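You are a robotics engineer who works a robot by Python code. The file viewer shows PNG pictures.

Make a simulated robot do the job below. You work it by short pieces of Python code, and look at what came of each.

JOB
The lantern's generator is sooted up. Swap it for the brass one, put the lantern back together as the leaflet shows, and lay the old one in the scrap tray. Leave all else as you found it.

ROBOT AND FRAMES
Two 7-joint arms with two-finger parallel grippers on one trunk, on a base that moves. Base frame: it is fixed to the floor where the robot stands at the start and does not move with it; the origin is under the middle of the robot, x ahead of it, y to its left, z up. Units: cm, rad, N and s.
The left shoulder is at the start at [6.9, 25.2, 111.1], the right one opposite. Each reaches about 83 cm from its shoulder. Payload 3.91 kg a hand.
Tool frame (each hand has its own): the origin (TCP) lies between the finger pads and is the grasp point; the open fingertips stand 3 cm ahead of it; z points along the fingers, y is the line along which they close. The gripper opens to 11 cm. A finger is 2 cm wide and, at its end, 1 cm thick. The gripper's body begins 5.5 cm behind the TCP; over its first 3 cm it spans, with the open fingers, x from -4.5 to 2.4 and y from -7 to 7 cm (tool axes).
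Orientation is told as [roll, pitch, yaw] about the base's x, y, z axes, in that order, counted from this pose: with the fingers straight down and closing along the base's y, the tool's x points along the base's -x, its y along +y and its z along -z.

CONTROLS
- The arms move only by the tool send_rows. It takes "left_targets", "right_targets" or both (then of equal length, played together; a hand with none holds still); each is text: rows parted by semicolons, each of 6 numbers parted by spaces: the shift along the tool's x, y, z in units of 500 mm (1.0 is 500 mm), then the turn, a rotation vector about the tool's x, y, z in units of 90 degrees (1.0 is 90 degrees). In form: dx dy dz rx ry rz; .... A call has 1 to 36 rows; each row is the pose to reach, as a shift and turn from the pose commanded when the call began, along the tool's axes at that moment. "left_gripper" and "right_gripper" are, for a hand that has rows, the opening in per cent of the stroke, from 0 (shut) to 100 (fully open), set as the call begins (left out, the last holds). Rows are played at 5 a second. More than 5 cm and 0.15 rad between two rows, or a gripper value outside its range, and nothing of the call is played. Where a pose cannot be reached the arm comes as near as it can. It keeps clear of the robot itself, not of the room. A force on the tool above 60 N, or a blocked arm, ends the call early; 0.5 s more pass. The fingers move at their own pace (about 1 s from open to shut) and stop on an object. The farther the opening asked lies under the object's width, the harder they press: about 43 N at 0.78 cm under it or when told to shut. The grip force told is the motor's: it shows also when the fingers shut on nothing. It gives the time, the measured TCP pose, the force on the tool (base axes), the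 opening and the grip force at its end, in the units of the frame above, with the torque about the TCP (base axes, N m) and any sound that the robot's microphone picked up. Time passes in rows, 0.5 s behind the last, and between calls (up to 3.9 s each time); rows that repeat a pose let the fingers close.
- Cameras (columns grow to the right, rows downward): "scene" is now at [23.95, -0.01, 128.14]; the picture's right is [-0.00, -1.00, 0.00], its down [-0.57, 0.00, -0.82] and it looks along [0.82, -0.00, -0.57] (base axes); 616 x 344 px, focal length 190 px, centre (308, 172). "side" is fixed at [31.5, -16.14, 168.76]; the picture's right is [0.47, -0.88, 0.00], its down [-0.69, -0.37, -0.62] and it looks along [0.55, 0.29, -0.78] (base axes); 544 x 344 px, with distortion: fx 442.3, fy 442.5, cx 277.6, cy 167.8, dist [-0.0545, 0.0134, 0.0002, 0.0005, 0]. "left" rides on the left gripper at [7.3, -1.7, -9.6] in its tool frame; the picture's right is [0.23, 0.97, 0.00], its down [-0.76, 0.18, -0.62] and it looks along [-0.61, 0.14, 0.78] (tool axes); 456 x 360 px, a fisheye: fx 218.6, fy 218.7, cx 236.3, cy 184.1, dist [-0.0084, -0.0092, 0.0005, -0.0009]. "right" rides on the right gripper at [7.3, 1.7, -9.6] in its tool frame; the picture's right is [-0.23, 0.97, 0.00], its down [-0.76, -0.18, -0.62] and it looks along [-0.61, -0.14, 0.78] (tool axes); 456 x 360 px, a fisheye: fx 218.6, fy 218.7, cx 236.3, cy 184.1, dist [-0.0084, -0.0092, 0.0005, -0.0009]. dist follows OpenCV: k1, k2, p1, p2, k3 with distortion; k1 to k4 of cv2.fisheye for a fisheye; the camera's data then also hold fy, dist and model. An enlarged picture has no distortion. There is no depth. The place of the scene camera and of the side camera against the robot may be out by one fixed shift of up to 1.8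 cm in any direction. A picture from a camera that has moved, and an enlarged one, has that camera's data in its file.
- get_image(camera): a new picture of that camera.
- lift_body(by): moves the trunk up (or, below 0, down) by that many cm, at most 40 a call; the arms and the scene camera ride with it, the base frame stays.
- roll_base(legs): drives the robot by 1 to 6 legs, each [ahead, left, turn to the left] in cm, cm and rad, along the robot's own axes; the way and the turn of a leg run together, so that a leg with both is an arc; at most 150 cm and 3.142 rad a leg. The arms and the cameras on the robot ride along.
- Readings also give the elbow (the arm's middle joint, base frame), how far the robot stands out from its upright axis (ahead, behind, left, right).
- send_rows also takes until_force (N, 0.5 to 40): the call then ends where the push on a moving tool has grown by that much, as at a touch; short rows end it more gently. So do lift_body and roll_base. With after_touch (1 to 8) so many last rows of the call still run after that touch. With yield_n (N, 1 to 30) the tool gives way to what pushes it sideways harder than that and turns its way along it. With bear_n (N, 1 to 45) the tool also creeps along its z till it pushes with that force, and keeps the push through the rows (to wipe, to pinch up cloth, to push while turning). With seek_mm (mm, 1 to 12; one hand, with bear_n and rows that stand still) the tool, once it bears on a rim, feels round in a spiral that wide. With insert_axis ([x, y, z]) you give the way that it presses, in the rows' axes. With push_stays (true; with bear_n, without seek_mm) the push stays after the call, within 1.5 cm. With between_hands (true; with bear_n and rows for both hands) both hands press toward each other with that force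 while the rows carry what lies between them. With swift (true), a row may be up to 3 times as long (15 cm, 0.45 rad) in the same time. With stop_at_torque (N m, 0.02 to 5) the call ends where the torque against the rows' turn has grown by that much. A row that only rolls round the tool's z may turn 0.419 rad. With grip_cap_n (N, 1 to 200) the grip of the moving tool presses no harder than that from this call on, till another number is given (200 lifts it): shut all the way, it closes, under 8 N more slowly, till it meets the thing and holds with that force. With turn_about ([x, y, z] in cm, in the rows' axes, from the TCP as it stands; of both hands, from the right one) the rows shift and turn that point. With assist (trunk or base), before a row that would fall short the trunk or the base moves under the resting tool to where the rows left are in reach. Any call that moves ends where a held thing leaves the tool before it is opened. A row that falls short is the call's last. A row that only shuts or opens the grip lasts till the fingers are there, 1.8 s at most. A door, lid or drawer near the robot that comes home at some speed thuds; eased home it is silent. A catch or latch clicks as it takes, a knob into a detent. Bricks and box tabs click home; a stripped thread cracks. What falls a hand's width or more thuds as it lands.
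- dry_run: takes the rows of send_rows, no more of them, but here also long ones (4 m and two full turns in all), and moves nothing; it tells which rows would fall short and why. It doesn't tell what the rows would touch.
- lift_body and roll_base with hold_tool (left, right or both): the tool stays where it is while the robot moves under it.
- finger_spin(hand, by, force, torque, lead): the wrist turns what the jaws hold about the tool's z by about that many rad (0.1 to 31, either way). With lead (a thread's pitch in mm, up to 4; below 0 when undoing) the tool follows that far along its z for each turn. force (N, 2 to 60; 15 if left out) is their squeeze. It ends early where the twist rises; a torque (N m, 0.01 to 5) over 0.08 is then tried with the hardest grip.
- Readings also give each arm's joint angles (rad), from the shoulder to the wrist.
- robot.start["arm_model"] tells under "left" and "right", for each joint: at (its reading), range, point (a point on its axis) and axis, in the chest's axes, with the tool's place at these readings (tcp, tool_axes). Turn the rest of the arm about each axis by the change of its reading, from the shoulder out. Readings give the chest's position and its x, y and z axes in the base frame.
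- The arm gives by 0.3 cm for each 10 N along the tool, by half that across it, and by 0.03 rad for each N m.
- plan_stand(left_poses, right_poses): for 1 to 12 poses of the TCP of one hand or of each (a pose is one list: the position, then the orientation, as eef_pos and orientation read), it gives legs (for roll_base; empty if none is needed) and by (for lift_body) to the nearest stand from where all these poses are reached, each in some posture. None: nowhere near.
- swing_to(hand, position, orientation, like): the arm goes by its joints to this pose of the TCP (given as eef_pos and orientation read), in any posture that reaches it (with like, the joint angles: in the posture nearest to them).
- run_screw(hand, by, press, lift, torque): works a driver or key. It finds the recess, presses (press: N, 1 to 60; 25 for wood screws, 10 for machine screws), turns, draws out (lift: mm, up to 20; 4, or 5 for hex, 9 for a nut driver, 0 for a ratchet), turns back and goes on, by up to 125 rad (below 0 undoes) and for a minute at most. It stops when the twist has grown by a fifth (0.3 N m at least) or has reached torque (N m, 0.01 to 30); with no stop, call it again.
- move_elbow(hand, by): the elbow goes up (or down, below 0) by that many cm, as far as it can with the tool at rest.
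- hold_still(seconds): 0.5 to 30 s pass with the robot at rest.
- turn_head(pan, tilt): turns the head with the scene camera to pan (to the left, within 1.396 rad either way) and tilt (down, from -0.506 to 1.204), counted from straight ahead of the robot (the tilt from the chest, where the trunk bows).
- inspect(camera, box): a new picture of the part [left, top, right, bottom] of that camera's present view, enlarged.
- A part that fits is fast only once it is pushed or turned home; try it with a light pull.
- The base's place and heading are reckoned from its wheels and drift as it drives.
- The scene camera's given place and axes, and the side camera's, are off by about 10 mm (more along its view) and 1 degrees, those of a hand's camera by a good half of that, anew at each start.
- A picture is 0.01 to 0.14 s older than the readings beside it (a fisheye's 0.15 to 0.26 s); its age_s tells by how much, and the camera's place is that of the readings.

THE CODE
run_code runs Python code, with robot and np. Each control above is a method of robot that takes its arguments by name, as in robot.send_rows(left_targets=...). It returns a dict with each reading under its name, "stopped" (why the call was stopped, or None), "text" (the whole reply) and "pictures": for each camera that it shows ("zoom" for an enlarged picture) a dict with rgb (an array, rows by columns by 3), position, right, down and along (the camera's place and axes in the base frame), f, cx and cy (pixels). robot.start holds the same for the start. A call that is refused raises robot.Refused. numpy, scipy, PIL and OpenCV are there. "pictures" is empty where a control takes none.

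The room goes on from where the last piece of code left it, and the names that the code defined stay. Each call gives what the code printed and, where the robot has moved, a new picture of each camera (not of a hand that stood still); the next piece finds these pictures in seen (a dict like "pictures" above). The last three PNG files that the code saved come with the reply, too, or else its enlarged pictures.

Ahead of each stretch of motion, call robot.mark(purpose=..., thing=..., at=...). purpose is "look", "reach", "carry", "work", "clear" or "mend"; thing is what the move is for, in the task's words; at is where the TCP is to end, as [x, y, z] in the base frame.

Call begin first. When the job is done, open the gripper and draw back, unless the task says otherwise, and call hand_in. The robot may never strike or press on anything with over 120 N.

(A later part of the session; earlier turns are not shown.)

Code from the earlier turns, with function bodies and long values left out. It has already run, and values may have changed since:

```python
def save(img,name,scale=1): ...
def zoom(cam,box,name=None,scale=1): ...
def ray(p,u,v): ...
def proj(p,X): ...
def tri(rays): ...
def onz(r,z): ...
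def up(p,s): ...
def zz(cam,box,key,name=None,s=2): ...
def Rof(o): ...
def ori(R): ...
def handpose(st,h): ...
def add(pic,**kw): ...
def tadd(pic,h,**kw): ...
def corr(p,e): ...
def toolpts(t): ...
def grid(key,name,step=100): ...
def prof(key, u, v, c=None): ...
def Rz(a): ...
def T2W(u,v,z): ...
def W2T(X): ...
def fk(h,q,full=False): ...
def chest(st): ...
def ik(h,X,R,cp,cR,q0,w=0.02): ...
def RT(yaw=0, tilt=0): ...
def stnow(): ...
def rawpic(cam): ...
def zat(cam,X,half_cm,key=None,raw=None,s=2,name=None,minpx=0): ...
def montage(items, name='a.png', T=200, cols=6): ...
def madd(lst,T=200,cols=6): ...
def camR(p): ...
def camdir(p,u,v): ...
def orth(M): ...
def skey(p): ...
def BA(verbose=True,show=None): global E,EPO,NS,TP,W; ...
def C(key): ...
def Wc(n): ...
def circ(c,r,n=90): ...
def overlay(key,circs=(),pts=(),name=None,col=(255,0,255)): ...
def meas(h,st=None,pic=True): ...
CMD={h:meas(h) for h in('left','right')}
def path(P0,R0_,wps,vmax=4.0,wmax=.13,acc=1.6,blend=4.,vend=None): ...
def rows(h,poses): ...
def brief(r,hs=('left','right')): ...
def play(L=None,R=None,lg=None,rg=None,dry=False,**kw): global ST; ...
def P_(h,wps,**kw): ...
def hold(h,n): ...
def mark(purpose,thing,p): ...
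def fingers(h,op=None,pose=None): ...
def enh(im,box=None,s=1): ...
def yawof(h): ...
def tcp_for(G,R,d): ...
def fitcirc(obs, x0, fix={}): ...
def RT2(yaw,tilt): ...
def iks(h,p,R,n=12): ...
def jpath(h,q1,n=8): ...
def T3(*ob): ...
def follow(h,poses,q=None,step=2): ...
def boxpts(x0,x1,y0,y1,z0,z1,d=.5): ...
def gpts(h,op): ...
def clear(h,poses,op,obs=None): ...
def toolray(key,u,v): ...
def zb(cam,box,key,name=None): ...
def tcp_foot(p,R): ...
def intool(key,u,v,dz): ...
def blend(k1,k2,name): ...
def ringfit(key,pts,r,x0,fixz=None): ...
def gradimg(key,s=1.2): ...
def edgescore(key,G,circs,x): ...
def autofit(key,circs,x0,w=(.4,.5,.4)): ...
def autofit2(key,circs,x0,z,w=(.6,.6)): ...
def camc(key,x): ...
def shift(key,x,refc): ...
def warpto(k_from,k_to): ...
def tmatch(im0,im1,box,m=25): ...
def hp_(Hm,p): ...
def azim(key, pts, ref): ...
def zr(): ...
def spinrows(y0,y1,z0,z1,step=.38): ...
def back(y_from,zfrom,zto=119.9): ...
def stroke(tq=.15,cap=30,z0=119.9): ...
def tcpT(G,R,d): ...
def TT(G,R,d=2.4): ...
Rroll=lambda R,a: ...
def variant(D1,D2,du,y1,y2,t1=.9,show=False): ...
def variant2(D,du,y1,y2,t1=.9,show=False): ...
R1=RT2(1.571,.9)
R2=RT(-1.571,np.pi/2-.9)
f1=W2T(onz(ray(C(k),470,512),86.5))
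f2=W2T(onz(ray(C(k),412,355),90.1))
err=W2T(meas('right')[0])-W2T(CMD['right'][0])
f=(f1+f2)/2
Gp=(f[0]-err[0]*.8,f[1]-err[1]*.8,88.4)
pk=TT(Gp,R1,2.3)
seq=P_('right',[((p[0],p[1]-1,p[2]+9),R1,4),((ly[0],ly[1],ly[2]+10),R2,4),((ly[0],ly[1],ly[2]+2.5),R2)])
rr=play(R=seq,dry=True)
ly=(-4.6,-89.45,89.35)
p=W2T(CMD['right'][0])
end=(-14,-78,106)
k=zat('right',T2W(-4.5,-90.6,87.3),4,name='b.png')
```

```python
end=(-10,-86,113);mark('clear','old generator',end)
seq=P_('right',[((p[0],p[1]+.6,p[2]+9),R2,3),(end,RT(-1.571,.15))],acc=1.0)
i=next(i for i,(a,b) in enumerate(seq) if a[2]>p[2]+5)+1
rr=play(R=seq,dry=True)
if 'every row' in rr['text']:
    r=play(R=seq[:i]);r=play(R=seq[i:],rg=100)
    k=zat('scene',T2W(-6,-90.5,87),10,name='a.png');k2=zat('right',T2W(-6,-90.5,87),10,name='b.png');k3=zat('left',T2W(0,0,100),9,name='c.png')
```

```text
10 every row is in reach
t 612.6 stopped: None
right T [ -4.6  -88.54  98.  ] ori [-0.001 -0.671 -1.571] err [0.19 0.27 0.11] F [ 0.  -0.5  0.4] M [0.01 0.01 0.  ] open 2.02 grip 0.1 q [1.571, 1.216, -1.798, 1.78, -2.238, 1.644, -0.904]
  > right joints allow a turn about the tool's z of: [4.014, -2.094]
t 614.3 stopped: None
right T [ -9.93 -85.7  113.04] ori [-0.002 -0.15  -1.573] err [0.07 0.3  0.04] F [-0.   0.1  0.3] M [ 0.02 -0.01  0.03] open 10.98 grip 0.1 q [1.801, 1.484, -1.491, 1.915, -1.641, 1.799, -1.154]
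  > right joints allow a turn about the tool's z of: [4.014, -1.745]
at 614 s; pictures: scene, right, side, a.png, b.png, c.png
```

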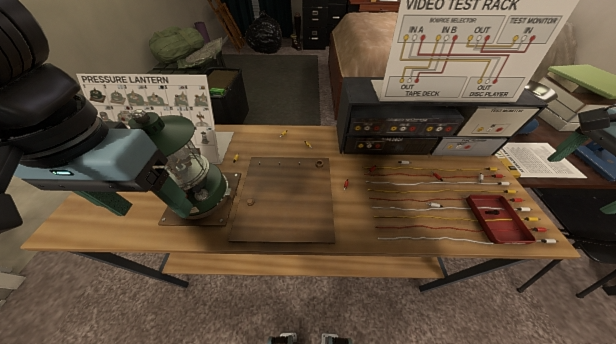

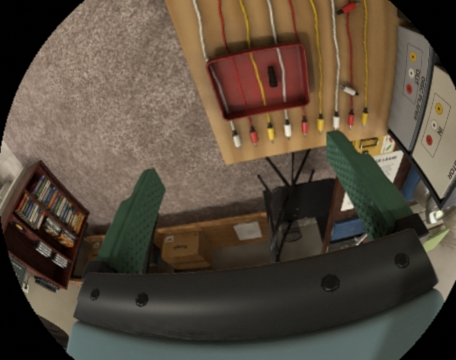

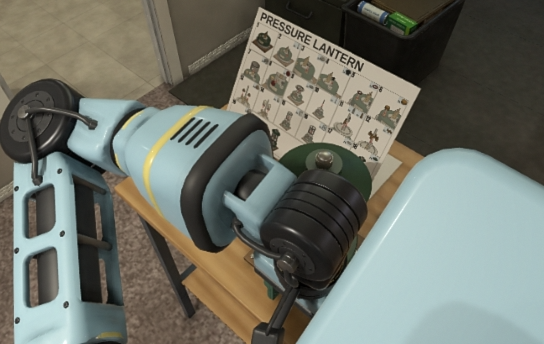

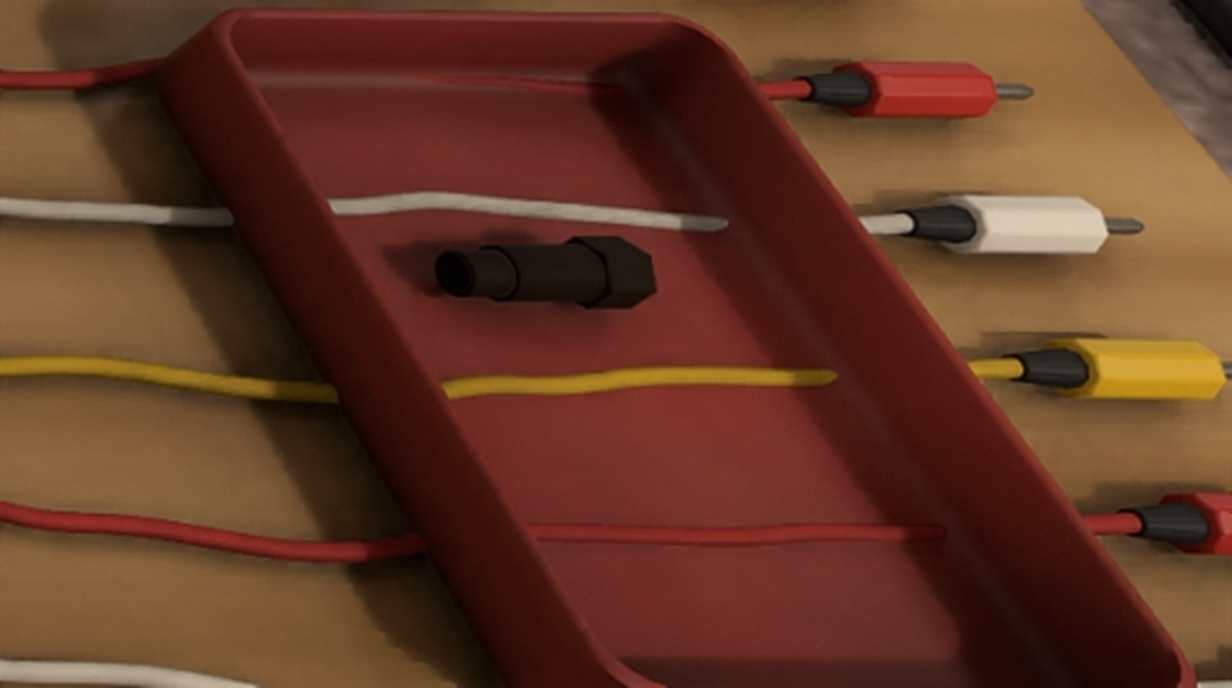

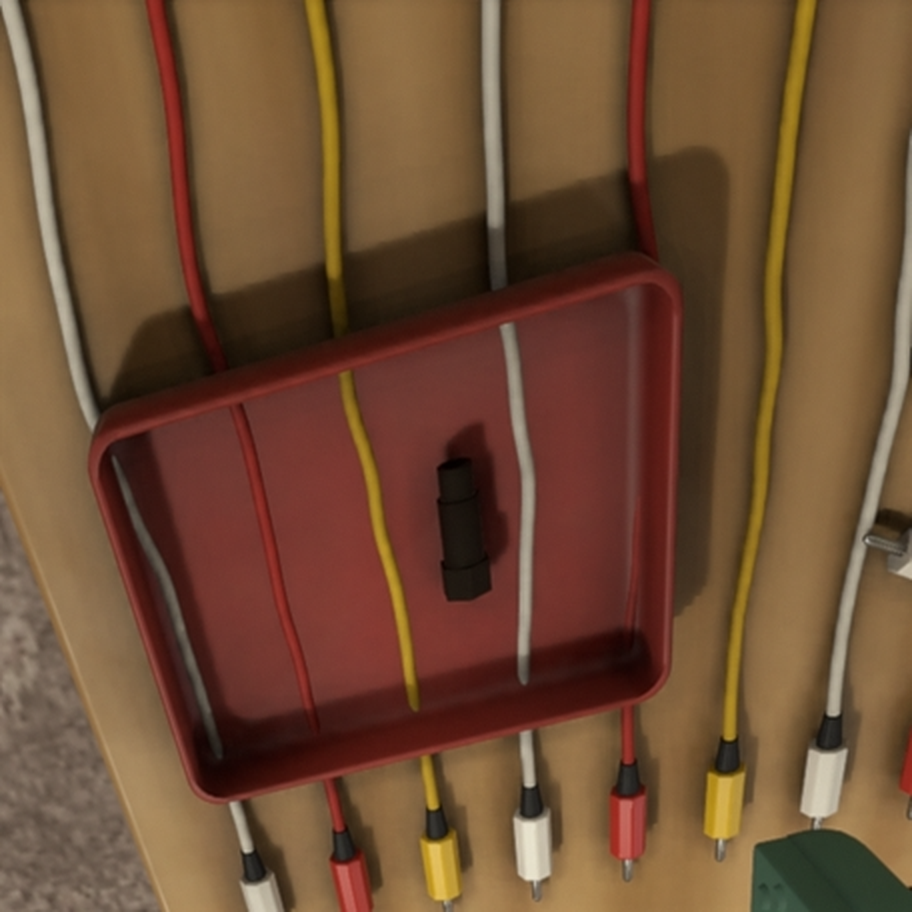

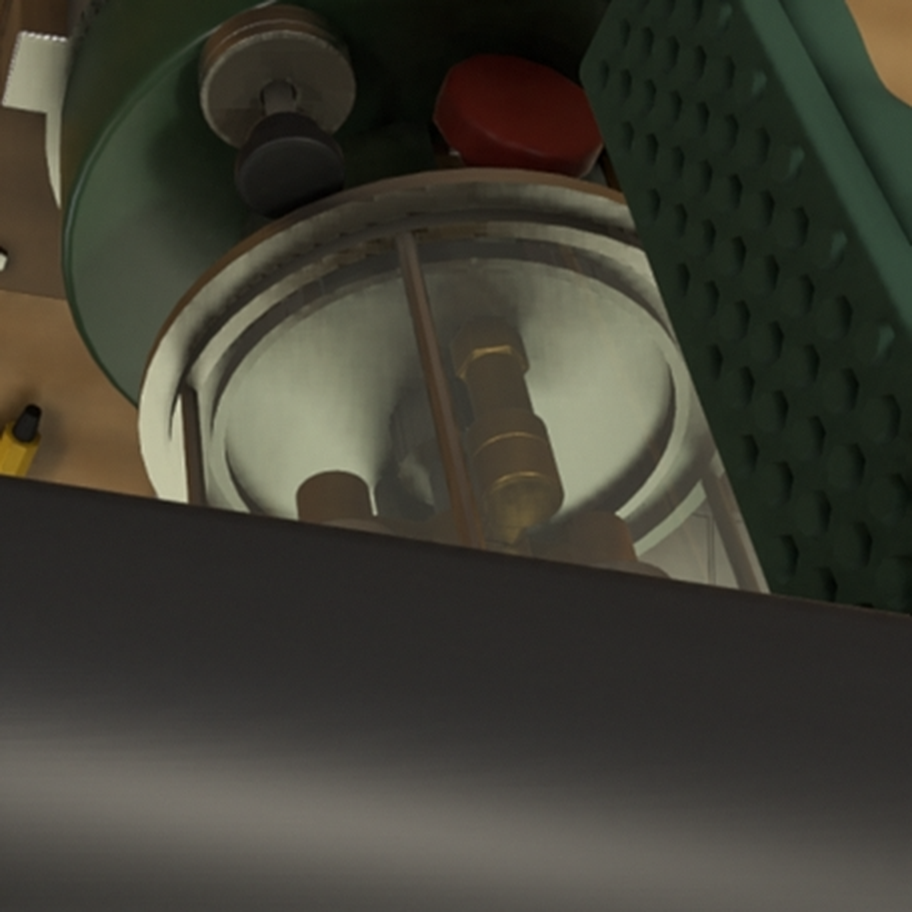

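Request:
hand_in()

```text
Handed in.
```

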